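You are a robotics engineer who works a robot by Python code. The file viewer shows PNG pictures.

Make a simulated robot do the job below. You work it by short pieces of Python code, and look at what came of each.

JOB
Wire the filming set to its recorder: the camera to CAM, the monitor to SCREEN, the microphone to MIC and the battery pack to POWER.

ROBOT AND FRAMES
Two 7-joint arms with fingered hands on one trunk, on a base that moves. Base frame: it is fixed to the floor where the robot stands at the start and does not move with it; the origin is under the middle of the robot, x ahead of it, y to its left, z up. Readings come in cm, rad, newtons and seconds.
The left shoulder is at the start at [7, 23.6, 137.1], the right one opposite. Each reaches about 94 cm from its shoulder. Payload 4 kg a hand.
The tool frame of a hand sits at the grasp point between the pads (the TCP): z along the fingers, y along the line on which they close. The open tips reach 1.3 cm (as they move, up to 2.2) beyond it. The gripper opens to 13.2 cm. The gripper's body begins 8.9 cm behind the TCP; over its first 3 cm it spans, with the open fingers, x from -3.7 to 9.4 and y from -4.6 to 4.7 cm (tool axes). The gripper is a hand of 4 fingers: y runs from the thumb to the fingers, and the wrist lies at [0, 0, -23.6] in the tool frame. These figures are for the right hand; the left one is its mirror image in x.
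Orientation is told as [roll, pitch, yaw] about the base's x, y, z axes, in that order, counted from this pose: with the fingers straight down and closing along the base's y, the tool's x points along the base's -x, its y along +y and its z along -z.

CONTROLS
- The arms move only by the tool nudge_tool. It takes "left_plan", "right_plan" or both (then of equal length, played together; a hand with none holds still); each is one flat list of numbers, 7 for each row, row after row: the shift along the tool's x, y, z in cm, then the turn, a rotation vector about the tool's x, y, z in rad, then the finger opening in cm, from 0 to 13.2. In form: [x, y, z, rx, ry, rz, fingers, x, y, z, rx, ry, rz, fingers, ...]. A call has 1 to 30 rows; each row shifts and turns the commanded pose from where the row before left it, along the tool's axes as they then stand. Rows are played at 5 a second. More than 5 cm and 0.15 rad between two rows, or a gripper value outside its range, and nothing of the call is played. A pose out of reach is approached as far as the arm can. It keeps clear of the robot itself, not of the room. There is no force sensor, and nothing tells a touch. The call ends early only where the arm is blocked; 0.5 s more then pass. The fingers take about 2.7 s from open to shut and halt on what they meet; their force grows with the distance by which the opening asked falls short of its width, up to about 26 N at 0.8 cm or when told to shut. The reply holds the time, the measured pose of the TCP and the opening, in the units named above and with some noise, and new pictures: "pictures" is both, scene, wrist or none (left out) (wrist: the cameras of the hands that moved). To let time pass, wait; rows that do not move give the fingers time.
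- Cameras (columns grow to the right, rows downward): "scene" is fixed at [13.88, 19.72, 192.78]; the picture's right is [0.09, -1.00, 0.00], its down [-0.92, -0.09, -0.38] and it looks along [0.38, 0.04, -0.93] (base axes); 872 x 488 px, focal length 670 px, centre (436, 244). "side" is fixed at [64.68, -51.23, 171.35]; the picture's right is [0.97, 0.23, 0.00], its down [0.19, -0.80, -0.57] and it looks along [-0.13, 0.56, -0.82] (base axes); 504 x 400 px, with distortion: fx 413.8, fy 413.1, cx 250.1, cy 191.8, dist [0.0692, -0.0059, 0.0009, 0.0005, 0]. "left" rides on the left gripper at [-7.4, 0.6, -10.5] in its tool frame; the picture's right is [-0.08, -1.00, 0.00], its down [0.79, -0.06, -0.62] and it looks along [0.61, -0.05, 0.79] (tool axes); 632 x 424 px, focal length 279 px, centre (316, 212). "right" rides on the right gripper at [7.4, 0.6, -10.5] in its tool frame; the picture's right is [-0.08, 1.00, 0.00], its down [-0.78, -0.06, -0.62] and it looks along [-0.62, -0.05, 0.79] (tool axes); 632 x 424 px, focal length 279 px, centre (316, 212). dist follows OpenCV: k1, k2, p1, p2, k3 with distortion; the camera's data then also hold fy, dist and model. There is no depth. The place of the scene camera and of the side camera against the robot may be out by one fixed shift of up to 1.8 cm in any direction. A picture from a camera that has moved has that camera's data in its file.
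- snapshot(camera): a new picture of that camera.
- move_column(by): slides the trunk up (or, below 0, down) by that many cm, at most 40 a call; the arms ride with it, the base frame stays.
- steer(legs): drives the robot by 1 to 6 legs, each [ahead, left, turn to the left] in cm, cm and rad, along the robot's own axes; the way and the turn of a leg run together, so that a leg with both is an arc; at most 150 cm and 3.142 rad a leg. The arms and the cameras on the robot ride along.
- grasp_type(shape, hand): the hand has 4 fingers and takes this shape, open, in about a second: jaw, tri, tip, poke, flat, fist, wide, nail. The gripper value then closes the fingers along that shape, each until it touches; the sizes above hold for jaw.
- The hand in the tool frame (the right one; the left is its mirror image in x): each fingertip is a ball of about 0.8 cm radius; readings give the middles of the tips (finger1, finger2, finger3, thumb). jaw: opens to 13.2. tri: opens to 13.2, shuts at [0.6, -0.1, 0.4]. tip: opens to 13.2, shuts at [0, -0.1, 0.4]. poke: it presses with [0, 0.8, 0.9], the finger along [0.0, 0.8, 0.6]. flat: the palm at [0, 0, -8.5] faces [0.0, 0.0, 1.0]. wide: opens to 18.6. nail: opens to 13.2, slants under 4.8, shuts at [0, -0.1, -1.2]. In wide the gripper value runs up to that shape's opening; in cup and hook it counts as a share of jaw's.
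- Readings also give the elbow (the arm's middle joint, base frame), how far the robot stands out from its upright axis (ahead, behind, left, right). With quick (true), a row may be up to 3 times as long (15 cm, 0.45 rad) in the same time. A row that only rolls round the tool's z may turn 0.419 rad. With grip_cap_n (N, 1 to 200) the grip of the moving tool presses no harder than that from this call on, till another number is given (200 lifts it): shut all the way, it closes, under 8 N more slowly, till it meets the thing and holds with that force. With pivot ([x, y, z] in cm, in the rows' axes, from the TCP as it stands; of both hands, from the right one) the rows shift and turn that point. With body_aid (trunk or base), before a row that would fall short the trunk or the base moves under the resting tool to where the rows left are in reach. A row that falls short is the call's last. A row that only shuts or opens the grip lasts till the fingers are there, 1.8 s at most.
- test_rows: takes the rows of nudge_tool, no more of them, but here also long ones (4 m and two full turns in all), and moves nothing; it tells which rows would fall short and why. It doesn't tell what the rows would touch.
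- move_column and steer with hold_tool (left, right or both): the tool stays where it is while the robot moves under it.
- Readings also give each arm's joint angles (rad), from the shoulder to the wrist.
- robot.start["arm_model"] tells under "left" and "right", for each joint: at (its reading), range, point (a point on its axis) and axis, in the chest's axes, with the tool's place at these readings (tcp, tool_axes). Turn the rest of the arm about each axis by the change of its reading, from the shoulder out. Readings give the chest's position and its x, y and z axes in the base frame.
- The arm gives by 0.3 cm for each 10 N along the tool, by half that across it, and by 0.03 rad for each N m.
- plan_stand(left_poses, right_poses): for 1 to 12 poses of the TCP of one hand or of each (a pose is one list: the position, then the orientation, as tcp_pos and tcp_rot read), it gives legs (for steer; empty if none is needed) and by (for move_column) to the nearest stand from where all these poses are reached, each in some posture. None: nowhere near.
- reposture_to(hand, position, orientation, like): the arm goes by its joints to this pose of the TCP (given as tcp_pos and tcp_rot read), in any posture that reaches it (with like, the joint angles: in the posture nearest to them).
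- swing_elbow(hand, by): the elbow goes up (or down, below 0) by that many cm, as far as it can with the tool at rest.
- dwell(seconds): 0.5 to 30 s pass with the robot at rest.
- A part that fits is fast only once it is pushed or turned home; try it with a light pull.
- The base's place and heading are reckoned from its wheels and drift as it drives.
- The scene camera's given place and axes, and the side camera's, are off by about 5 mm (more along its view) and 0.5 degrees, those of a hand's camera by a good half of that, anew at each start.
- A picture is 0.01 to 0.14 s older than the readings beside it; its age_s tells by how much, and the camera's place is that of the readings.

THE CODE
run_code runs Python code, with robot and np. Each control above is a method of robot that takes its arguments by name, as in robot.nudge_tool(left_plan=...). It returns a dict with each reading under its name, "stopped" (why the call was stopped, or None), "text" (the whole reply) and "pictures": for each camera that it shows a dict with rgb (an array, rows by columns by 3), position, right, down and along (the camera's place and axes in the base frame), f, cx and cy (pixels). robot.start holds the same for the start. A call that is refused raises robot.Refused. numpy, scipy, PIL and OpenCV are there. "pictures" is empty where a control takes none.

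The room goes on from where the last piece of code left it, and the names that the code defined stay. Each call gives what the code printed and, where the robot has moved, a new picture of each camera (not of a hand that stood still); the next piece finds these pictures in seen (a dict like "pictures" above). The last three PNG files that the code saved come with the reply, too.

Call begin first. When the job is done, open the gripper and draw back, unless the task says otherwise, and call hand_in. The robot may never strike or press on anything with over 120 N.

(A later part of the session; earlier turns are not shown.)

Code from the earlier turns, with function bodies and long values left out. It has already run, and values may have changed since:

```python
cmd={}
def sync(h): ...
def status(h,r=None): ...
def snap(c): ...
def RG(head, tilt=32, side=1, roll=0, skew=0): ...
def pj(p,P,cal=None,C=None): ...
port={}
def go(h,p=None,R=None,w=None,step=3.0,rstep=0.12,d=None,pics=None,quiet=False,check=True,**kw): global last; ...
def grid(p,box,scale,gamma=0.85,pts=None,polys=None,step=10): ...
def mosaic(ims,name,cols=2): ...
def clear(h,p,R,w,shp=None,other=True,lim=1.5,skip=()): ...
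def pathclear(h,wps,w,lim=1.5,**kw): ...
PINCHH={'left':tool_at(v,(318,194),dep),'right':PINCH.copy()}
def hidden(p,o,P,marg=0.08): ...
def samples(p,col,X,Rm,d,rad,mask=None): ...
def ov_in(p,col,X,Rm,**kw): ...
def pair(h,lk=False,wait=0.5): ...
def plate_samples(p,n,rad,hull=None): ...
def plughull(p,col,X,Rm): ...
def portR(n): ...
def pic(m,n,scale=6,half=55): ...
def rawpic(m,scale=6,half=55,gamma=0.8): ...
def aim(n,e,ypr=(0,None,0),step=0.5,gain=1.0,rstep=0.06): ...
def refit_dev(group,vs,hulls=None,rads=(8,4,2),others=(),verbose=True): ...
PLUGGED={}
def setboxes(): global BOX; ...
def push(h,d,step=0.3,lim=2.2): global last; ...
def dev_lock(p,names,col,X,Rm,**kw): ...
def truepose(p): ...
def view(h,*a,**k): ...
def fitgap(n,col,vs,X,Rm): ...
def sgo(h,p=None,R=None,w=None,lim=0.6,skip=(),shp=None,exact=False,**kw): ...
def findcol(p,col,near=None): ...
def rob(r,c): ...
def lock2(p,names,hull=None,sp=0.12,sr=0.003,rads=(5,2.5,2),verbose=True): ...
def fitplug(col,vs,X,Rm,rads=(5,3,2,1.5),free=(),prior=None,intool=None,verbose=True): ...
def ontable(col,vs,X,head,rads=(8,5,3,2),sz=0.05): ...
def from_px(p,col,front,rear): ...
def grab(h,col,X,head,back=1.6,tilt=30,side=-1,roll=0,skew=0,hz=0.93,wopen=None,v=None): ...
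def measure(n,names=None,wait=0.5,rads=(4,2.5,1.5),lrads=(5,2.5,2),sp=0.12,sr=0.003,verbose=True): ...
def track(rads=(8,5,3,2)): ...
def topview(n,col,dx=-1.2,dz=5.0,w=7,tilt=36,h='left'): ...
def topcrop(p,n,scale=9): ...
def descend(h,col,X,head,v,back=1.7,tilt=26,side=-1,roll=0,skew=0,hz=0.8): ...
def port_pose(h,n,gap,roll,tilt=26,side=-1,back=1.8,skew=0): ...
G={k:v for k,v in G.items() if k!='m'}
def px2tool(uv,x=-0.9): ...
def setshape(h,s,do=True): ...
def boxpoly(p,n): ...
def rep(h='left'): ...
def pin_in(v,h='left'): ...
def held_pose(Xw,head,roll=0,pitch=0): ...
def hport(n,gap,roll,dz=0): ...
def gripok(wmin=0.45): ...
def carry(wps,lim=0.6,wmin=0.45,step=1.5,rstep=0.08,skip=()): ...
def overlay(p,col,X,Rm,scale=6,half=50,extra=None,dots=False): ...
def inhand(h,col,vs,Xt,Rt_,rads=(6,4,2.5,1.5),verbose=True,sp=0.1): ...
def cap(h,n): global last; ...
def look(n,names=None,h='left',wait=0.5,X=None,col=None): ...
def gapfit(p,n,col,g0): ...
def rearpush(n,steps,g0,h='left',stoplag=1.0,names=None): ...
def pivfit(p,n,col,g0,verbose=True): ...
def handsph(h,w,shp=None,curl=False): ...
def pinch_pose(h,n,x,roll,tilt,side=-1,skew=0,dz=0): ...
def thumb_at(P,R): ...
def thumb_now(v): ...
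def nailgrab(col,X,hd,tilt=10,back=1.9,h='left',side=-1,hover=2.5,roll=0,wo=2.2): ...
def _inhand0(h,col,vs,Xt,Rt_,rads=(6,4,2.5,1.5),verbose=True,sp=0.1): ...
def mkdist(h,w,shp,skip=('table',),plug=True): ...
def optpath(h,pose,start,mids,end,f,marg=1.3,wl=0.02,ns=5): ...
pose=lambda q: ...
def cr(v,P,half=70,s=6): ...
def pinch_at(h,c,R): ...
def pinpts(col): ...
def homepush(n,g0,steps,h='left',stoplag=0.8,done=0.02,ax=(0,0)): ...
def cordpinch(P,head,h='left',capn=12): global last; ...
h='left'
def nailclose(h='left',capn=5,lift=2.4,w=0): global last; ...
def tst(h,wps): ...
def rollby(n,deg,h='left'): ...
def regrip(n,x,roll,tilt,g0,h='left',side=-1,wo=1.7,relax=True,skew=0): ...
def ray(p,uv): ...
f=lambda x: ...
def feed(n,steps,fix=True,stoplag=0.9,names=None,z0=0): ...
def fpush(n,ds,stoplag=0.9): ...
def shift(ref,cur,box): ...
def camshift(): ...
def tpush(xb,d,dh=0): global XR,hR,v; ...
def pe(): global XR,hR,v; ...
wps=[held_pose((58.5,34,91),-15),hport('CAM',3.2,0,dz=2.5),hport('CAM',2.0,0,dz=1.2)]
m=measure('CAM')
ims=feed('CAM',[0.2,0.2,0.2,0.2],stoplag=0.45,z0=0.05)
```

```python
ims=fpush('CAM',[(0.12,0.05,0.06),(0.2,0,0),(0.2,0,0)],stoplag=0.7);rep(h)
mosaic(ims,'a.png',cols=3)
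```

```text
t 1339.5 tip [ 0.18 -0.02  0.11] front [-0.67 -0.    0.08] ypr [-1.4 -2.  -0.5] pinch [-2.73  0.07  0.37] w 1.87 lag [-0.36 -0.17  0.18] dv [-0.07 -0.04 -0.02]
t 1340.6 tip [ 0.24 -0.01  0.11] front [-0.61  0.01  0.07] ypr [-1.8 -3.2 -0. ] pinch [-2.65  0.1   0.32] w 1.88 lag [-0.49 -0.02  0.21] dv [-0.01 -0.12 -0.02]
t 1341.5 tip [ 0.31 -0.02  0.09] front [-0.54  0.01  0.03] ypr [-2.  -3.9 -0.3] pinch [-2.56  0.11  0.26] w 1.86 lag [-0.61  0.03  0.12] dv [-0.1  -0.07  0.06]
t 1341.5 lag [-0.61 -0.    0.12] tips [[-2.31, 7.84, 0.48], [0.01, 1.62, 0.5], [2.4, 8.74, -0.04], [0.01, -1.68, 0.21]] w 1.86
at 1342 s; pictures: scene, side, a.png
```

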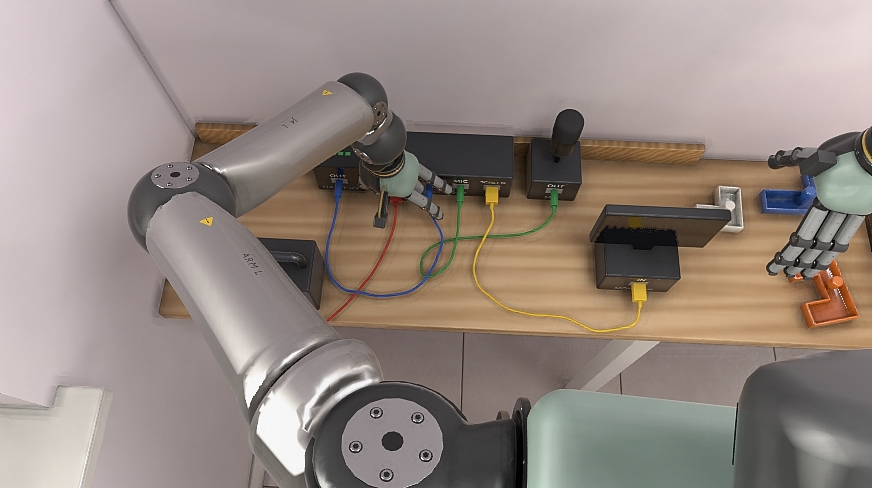

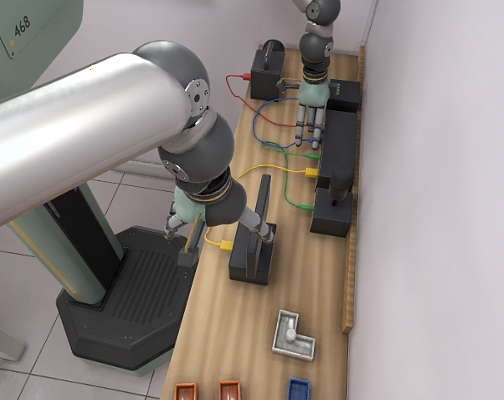

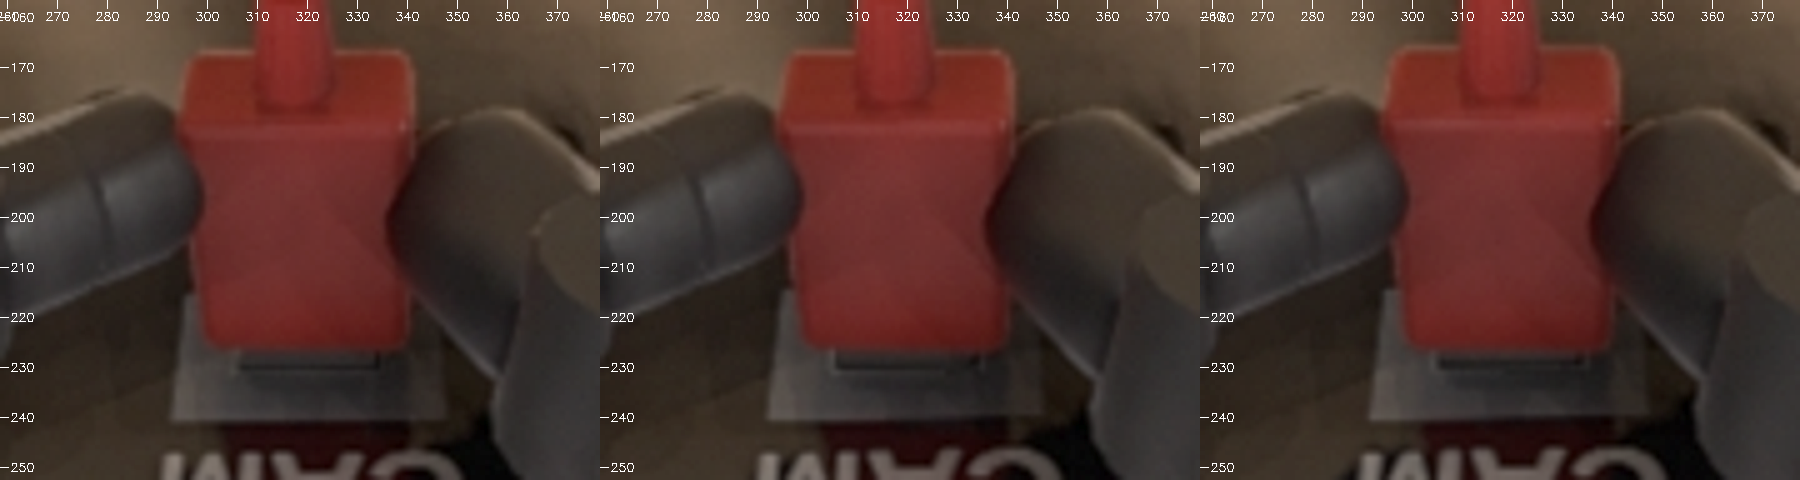

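```python
ims=fpush('CAM',[(0.12,-0.1,0.13),(0.2,0,0.03),(0.2,0,0.02)],stoplag=0.85);rep(h)
mosaic(ims,'a.png',cols=3)
```

```text
t 1342.5 tip [ 0.35 -0.02  0.1 ] front [-0.5   0.    0.08] ypr [-1.4 -1.8  0.1] pinch [-2.5   0.07  0.39] w 1.86 lag [-0.68  0.05 -0.02] dv [ 0.   -0.12  0.08]
t 1343.7 tip [ 0.73 -0.04  0.07] front [-0.12 -0.01  0.05] ypr [-1.6 -1.4 -0.5] pinch [-2.13  0.06  0.4 ] w 1.86 lag [-0.46  0.08  0.11] dv [-0.14 -0.1   0.13]
t 1344.5 tip [ 0.72 -0.04  0.04] front [-0.12 -0.02  0.02] ypr [-1.4 -1.3 -0.2] pinch [-2.12  0.05  0.37] w 1.86 lag [-0.62  0.05  0.09] dv [-0.16 -0.1   0.1 ]
t 1344.5 lag [-0.62  0.02  0.09] tips [[-2.31, 7.84, 0.48], [0.01, 1.62, 0.5], [2.4, 8.74, -0.04], [-0.02, -1.72, 0.3]] w 1.86
at 1345 s; pictures: scene, left, side, a.png
```

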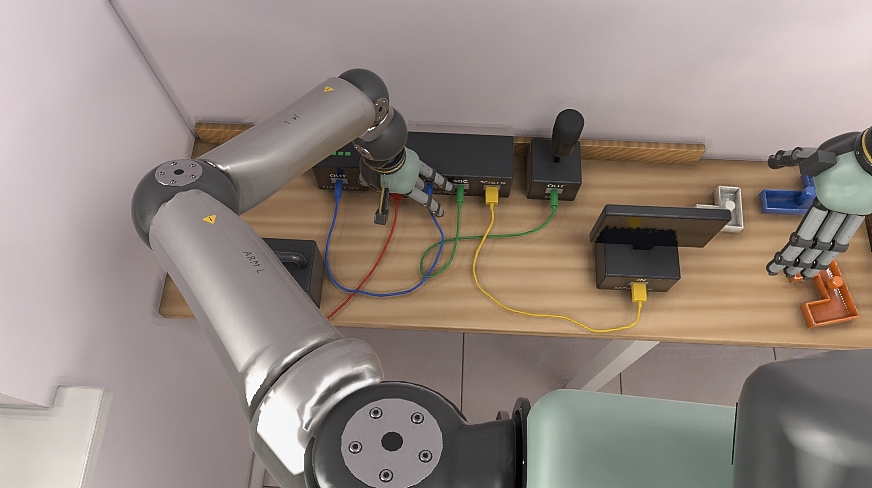

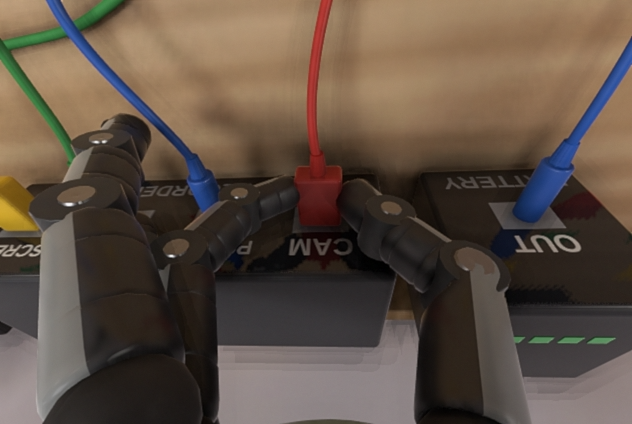

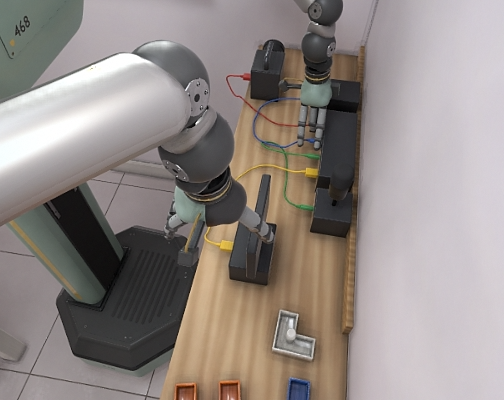

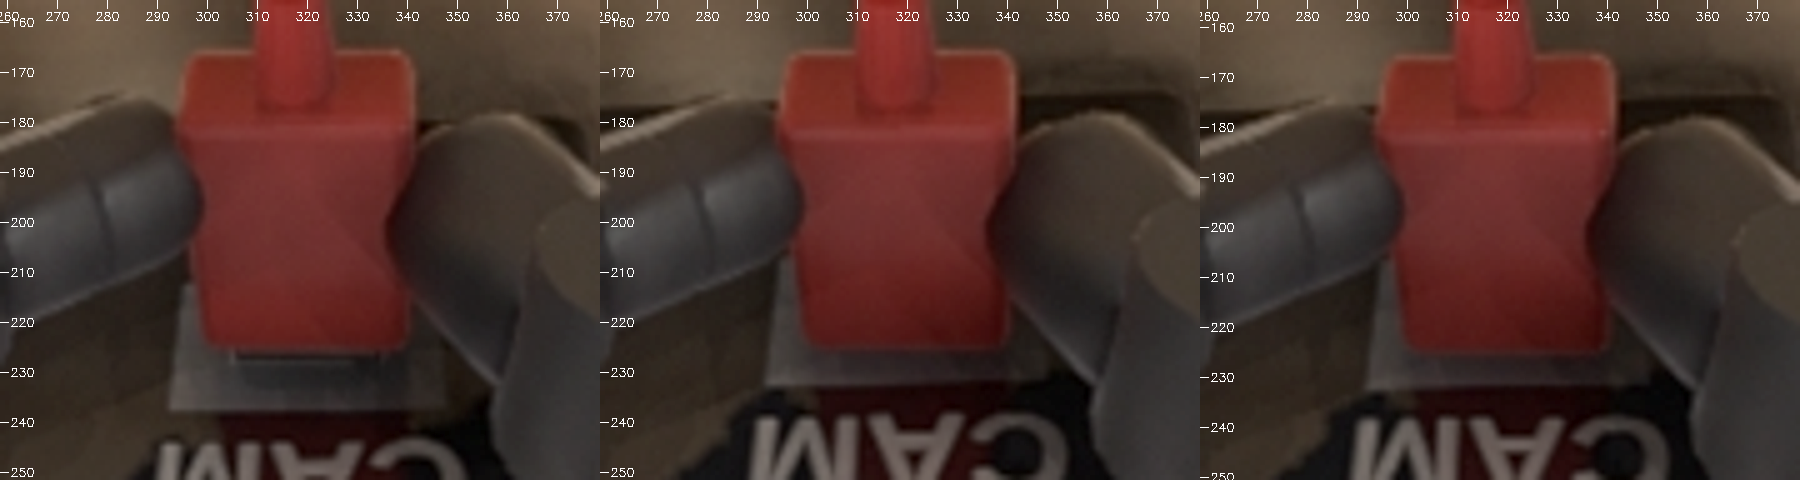

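```python
ims=fpush('CAM',[(0.25,0,0)],stoplag=0.95);rep(h)
ims+=fpush('CAM',[(-0.85,0,0),(-0.35,0,0),(0.25,0,0)],stoplag=2);rep(h)
mosaic(ims,'a.png',cols=2)
```

```text
t 1345.5 tip [ 0.73 -0.06  0.05] front [-0.12 -0.04  0.03] ypr [-1.2 -1.3 -1.8] pinch [-2.09  0.05  0.38] w 1.85 lag [-0.83  0.04 -0.06] dv [-0.17 -0.02 -0.  ]
t 1345.5 lag [-0.83  0.   -0.06] tips [[-2.31, 7.84, 0.48], [0.01, 1.62, 0.5], [2.4, 8.74, -0.04], [-0.05, -1.67, 0.25]] w 1.85
t 1347.0 tip [ 0.71 -0.03  0.1 ] front [-0.14 -0.02  0.09] ypr [-0.8 -0.3 -0.6] pinch [-2.19 -0.01  0.47] w 1.78 lag [-0.19 -0.15  0.08] dv [-0.09  0.    0.06]
t 1348.1 tip [ 0.67 -0.    0.1 ] front [-0.18  0.    0.09] ypr [-0.3 -0.8  0.9] pinch [-2.25 -0.02  0.45] w 1.78 lag [-0.01 -0.15  0.12] dv [-0.1   0.01  0.01]
t 1349.0 tip [ 0.65 -0.05  0.16] front [-0.2  -0.04  0.16] ypr [-0.6  0.1  0.4] pinch [-2.25 -0.03  0.56] w 1.77 lag [-0.23 -0.14  0.14] dv [ 0.03 -0.09  0.1 ]
t 1349.0 lag [-0.22 -0.15  0.14] tips [[-2.31, 7.84, 0.48], [0.01, 1.62, 0.5], [2.4, 8.74, -0.04], [-0.01, -1.76, 0.33]] w 1.77
at 1349 s; pictures: scene, side, a.png
```

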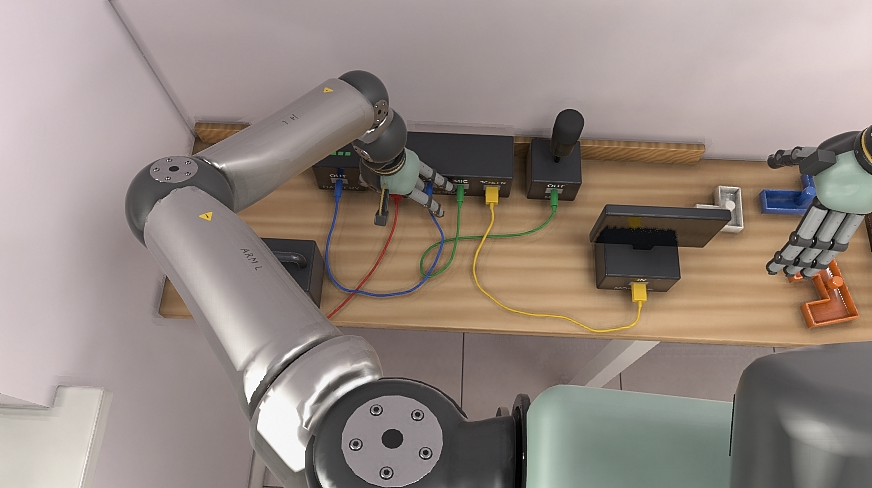

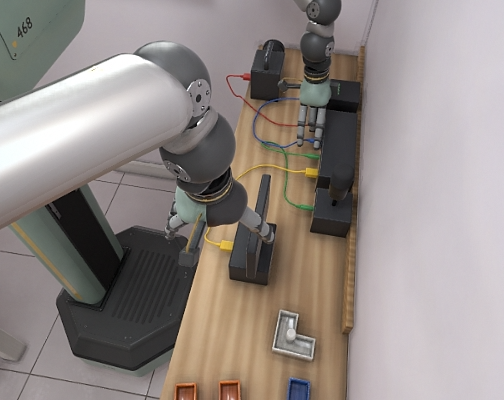

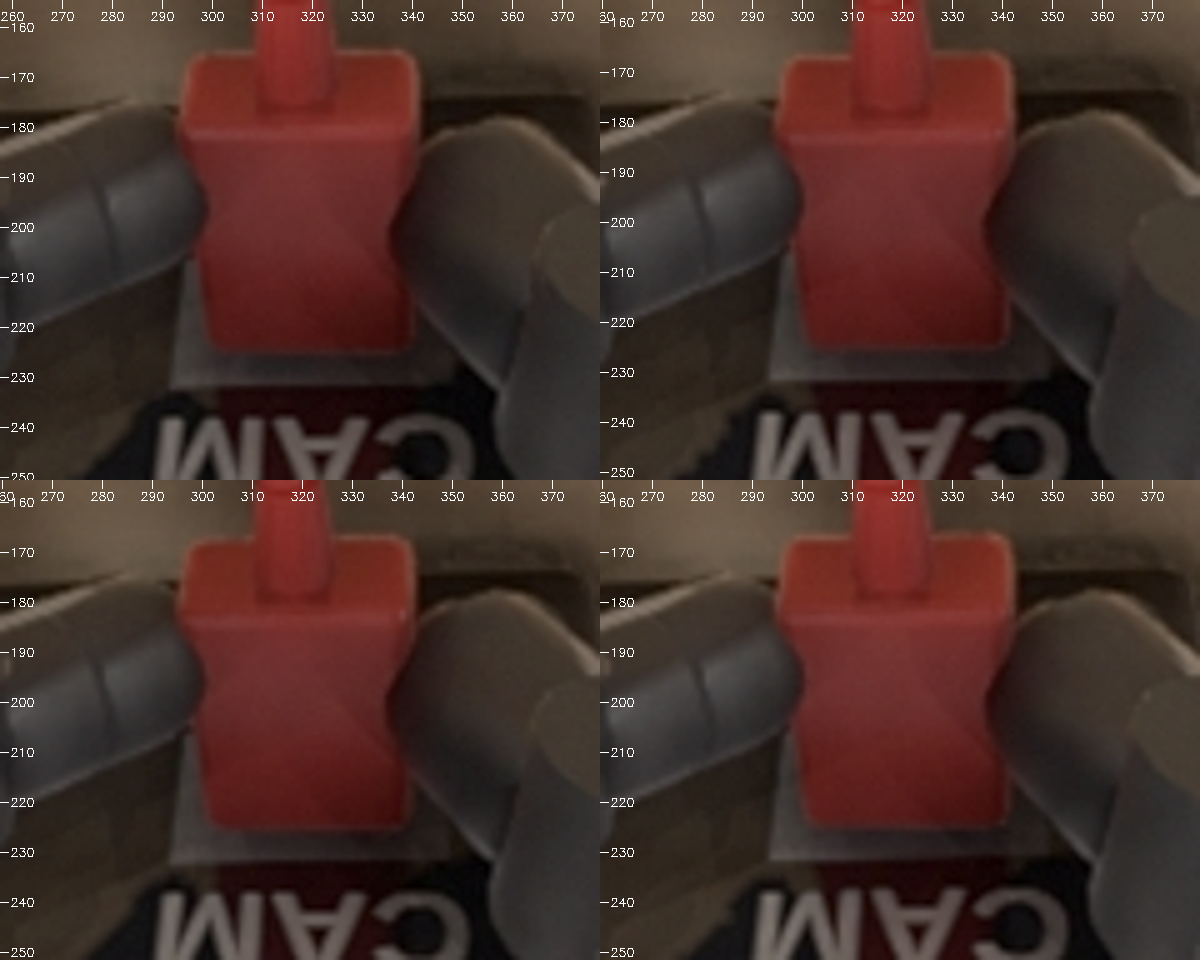

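```python
ims=fpush('CAM',[(-0.5,0,0),(0.35,0,0)],stoplag=2)
print(clear(h,cmd[h][0],cmd[h][1],3.2,shp='tip',lim=1.0))
go(h,w=3.2,grip_cap_n=200,quiet=True)
PLUGGED['CAM']='red';setboxes()
p=look('CAM');print('gap',gapfit(p,'CAM','red',0.1));ims.append(grid(p,(260,150,380,250),5,gamma=0.6))
R=cmd[h][1];p1=cmd[h][0]+[-0.3,0,4];p2=p1+[-0.5,0,4]
print(pathclear(h,[(p1,R),(p2,R)],3.2,lim=1.0))
go(h,p1,R,step=0.8,quiet=True);go(h,p2,R,step=1.5)
p=look('CAM');print('gap',gapfit(p,'CAM','red',0));c=pj(p,port['CAM'])[0];ims.append(grid(p,(c[0]-60,c[1]-70,c[0]+60,c[1]+30),5,gamma=0.6))
mosaic(ims,'a.png',cols=2)
```

```text
t 1350.2 tip [ 0.67 -0.04  0.12] front [-0.18 -0.03  0.13] ypr [-0.8  0.3 -0.4] pinch [-2.3  -0.04  0.52] w 1.77 lag [ 0.2  -0.15  0.12] dv [-0.06 -0.03  0.03]
t 1351.3 tip [ 0.68 -0.    0.17] front [-0.17  0.01  0.16] ypr [-0.7 -0.4  1.1] pinch [-2.23 -0.    0.54] w 1.77 lag [-0.11 -0.13  0.14] dv [-0.17 -0.04  0.02]
[(0.75, 'pPOW', 'f2'), (0.79, 'rec', 'f3'), (0.87, 'cMIC', 'f1'), (0.88, 'bat', 'th'), (0.96, 'rec', 'th')]
gap 0.06921206821451581
[(0.47, 'pCAM', 'f2'), (0.54, 'pCAM', 'th'), (0.75, 'pPOW', 'f2'), (0.79, 'rec', 'f3'), (0.87, 'cMIC', 'f1'), (0.88, 'bat', 'th'), (0.96, 'rec', 'th')]
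left t 1356.2 pos [62.83 31.4  98.02] rot [0.026, 0.134, 3.05] w 3.13 err [-0.17 -0.1   0.23] rerr [ 0.1  0.1 -0. ] elb [36.94, 49.61, 136.47] q [1.278, 0.955, -1.587, 1.641, -1.194, -0.237, 0.552]  
gap 0.06083087344957913
at 1357 s; pictures: scene, left, side, a.png
```

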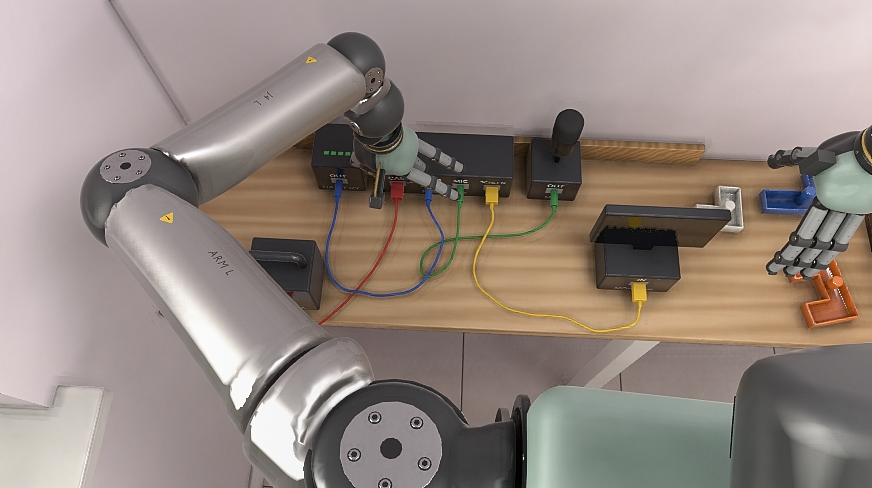

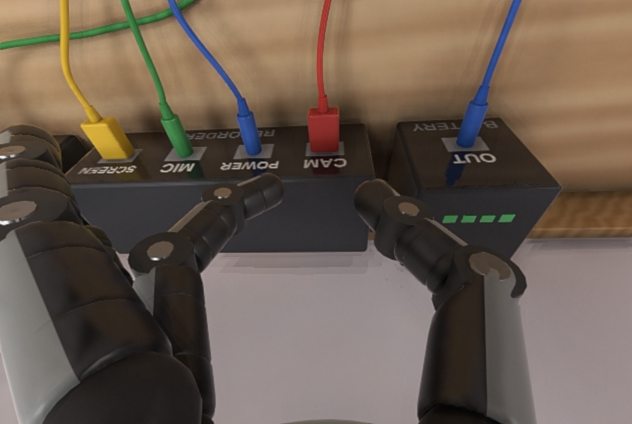

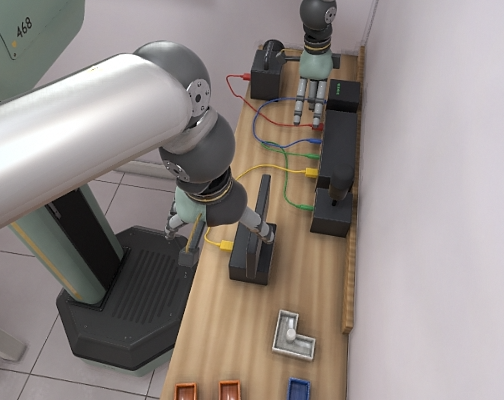

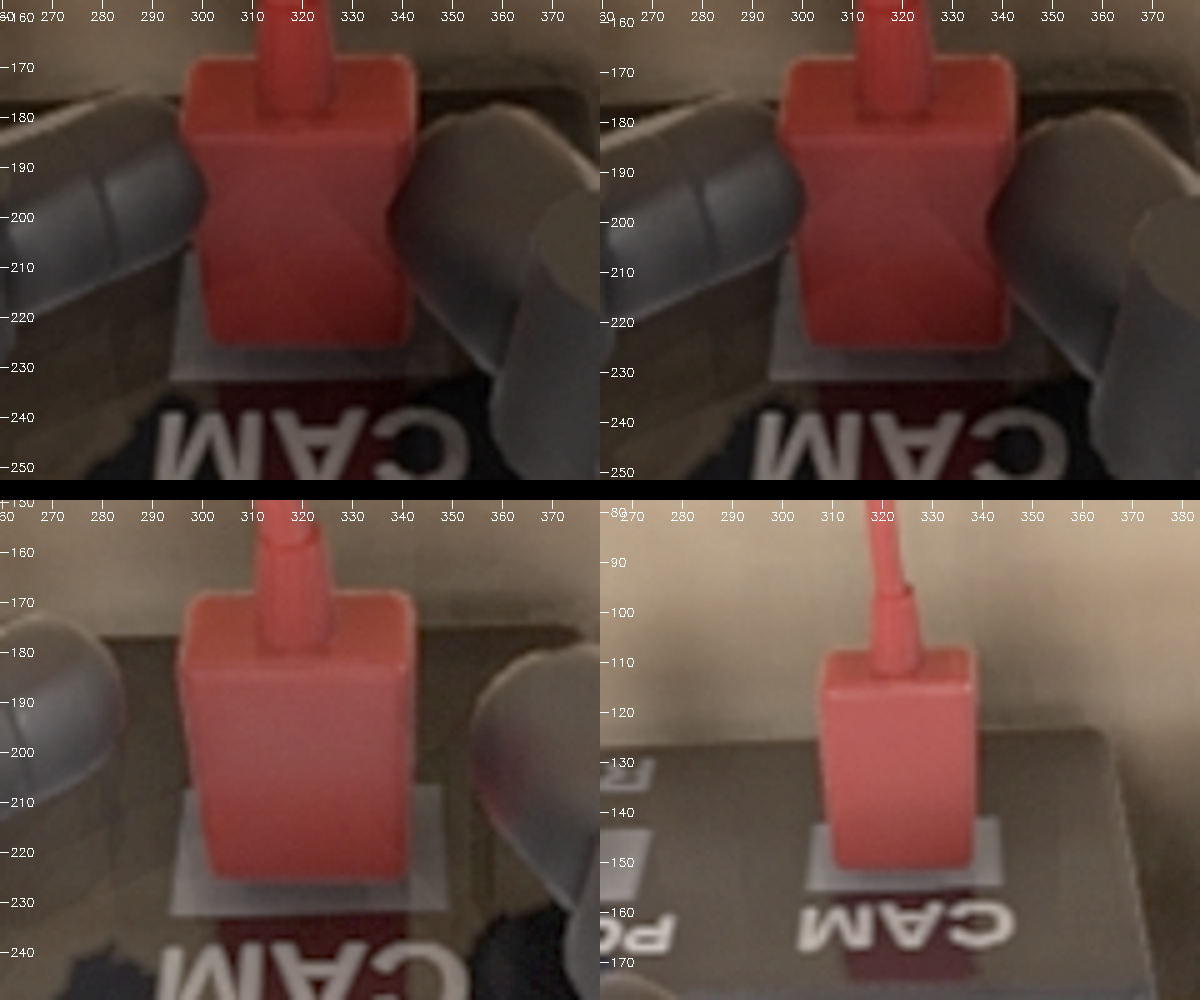

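```python
go(h,w=6,quiet=True)
R=RG(-87.2,0,-1)
def campose(c,R): return np.array(c,float)-R@np.array([-7.4,0.6,-10.5])
wps=[(cmd[h][0]+[0,4,3],RG(-45,2,-1)),(campose((64.0,46.5,110),R),R)]
c_=pathclear(h,wps,6,lim=2.5);print(c_)
shots=[]
if tst(h,wps) and min([a[0] for a in c_]+[9])>1:
    for wp in wps: go(h,*wp,step=1.5,quiet=True)
    p=view(h,lk=False);shots+=[(p,'bat'),(p,'CAM')]
    for cy,nm in ((33,['POW','MIC']),(22,['SCR'])):
        wp=(campose((64.0+(46.5-cy)*0.049,cy,110),R),R);c_=pathclear(h,[wp],6,lim=2.5);print(c_)
        if min([a[0] for a in c_]+[9])>1:
            go(h,*wp,step=2,quiet=True);p=view(h,lk=False);shots+=[(p,n) for n in nm]
    shots.append((p,'mic'))
    ims=[]
    for p,n in shots:
        c=pj(p,port[n])[0];ims.append(grid(p,(c[0]-55,c[1]-25,c[0]+15,c[1]+25),8,gamma=0.7))
    mosaic(ims,'a.png',cols=3)
```

```text
[]
4 every row is in reach
[]
[]
at 1366 s; pictures: scene, left, side, a.png
```

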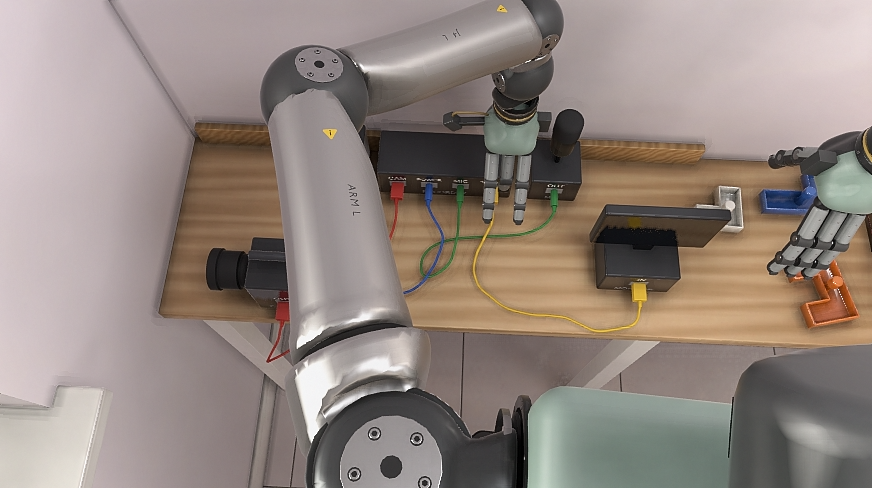

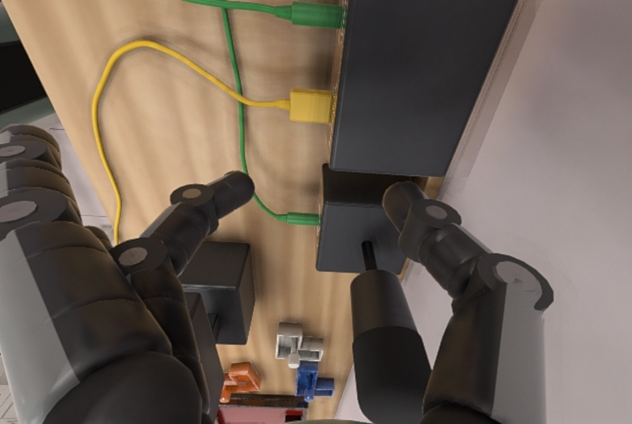

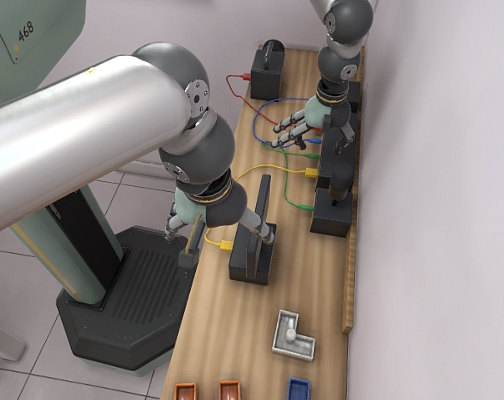

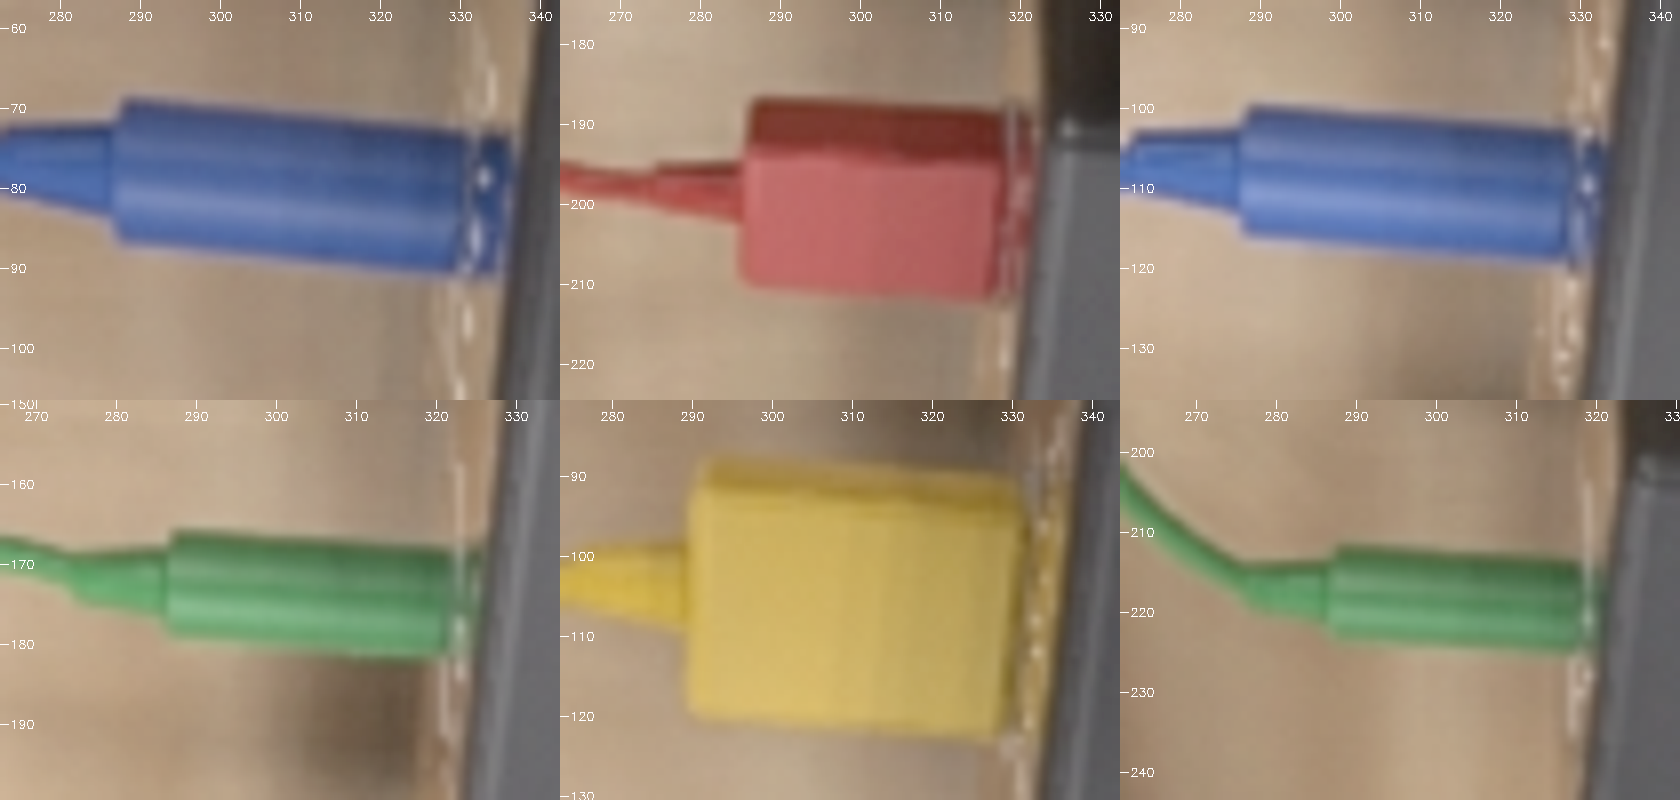

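```python
wps=[(np.array([60,20,108.]),RG(-70,0,-1)),(np.array([52,24,114.]),RG(-50,0,-1))]
c_=pathclear(h,wps,6,lim=2.5);print(c_)
if tst(h,wps) and min([a[0] for a in c_]+[9])>1:
    for wp in wps: go(h,*wp,step=2,quiet=True)
    go(h,w=13.2)
status('right')
p=cmd['right'][0]+[-2.8,0,0];print(clear('right',p,cmd['right'][1],13.2,lim=3))
go('right',p,step=1.5);last=robot.dwell(seconds=2)
pr=snap('right');print(pr['position'])
print('film camera / battery shift (px):',camshift())
mosaic([grid(pr,(270,70,370,150),9,gamma=0.7)],'a.png',cols=1)
```

```text
[]
2 every row is in reach
left t 1371.4 pos [ 51.73  23.85 114.23] rot [-0.003, 0.004, 2.263] w 13.09 err [-0.27 -0.15  0.23] rerr [-0.1 -0.3 -0.3] elb [38.23, 47.67, 153.41] q [2.028, 0.869, -2.091, 2.182, -1.272, 0.14, 0.389]  
right t 1371.4 pos [ 53.1  -20.35 115.8 ] rot [-0.003, -0.172, 1.606] w 13.18 err [ 0.08 -0.19 -0.09] rerr [ 0.1 -0.1  0. ] elb [37.5, -49.29, 151.52] q [1.943, 0.892, -1.943, 2.126, -1.222, 0.216, -0.379]  
[]
right t 1372.8 pos [ 50.15 -20.25 115.84] rot [-0.003, -0.172, 1.606] w 13.18 err [-0.07 -0.09 -0.05] rerr [ 0.1 -0.1  0. ] elb [36.36, -50.08, 151.1] q [1.962, 0.934, -1.922, 2.232, -1.239, 0.211, -0.314]  
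[ 49.95 -29.24 124.86]
film camera / battery shift (px): (array([0.  , 0.1 , 0.97]), array([-0.24, -0.07,  1.  ]))
at 1375 s; pictures: scene, right, left, side, a.png
```

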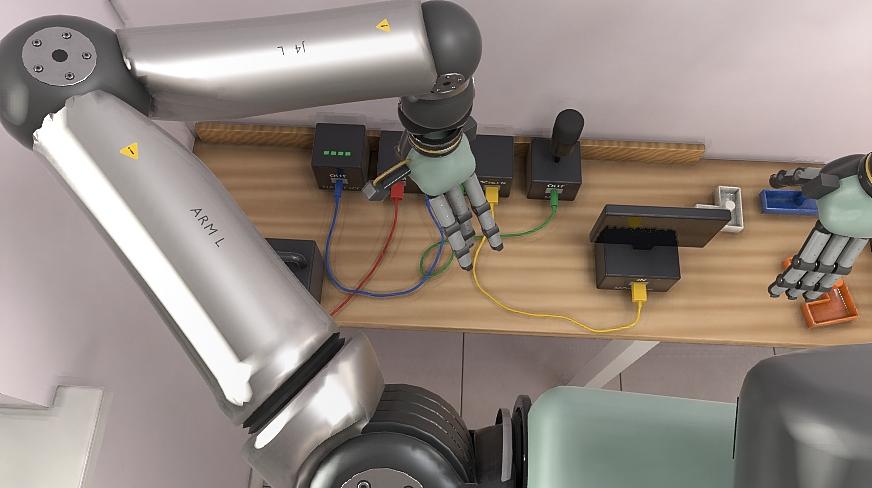

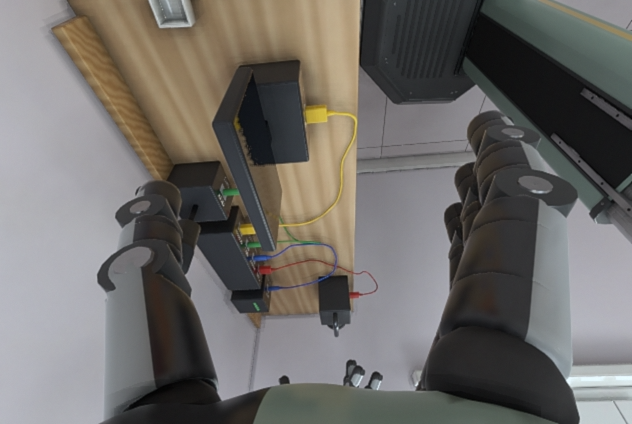

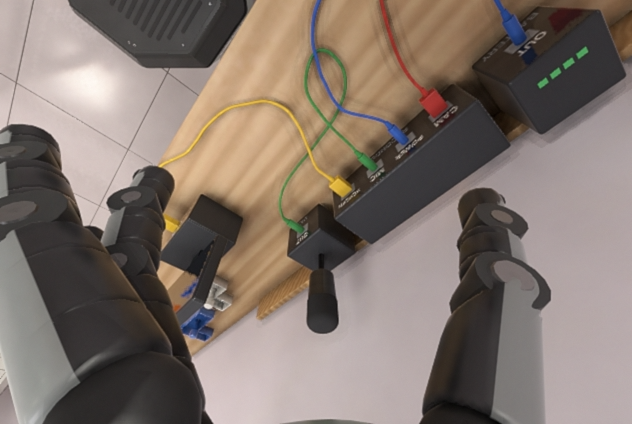

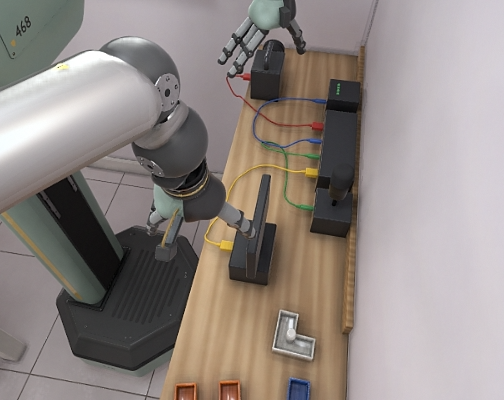

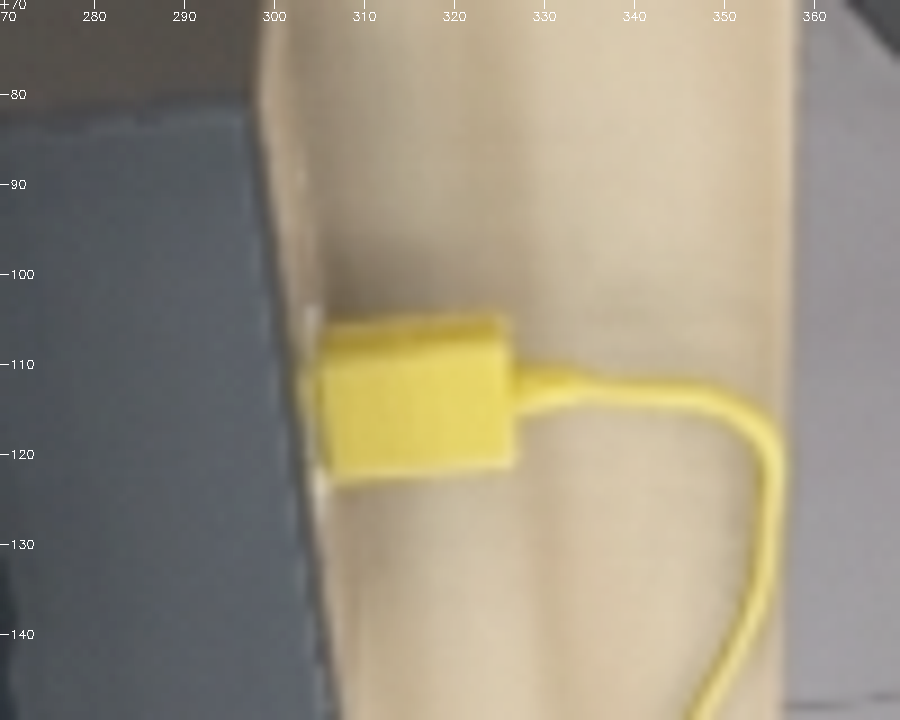

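```python
last=robot.steer(legs=[[-7.5,0,0]]);print(last['stopped']);sync('left');sync('right')
last=robot.dwell(seconds=5);status('left');status('right')
pl=snap('left');s=snap('side')
mosaic([grid(s,(190,20,380,300),4)],'a.png',cols=1)
```

```text
None
left t 1381.4 pos [ 44.41  23.93 114.24] rot [-0.001, 0.001, 2.263] w 13.13 err [ 0.43  0.08 -0.06] rerr [-0.1  0.2 -0.1] elb [30.46, 47.9, 152.77] q [2.044, 0.867, -2.084, 2.183, -1.285, 0.159, 0.393]  
right t 1381.4 pos [ 42.63 -20.24 115.82] rot [0.001, -0.171, 1.606] w 13.18 err [ 0.32 -0.03 -0.23] rerr [-0.   0.3  0.1] elb [28.64, -50.17, 150.81] q [1.962, 0.937, -1.92, 2.234, -1.241, 0.213, -0.312]
at 1381 s; pictures: scene, right, left, side, a.png
```

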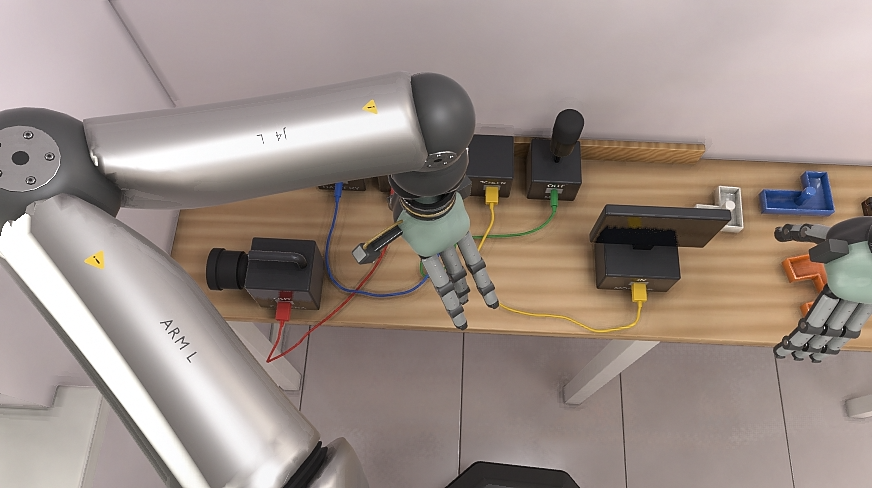

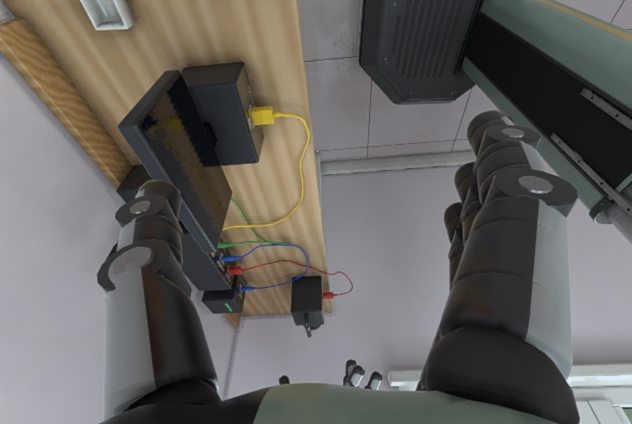

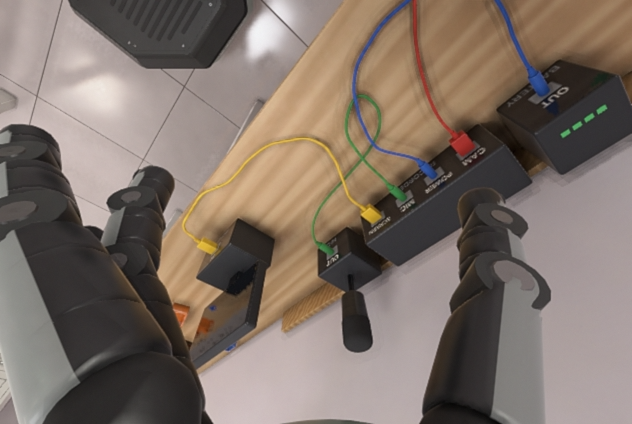

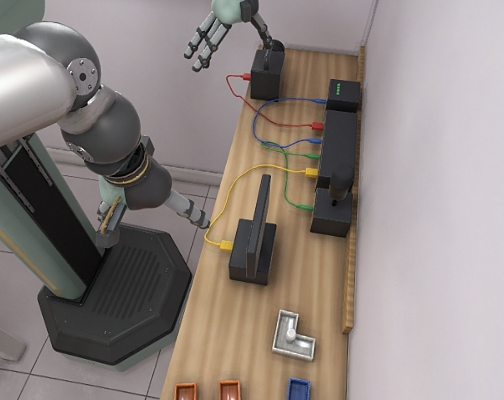

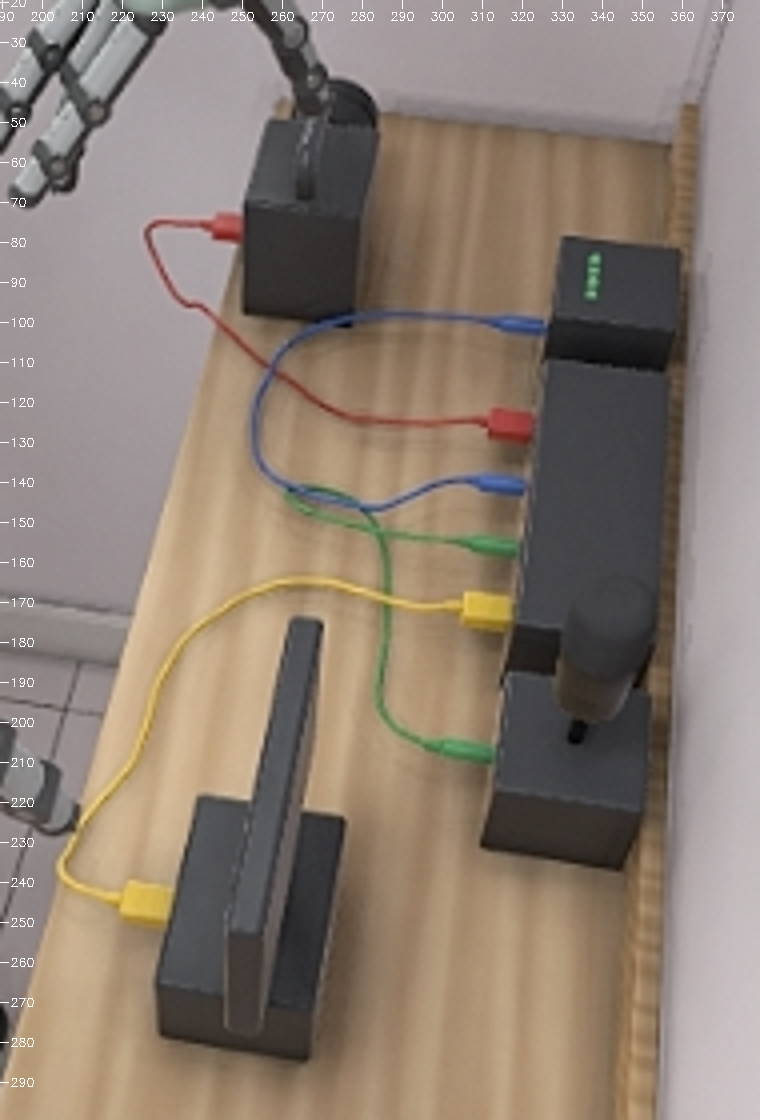

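Request:
hand_in()

```text
Handed in.
```

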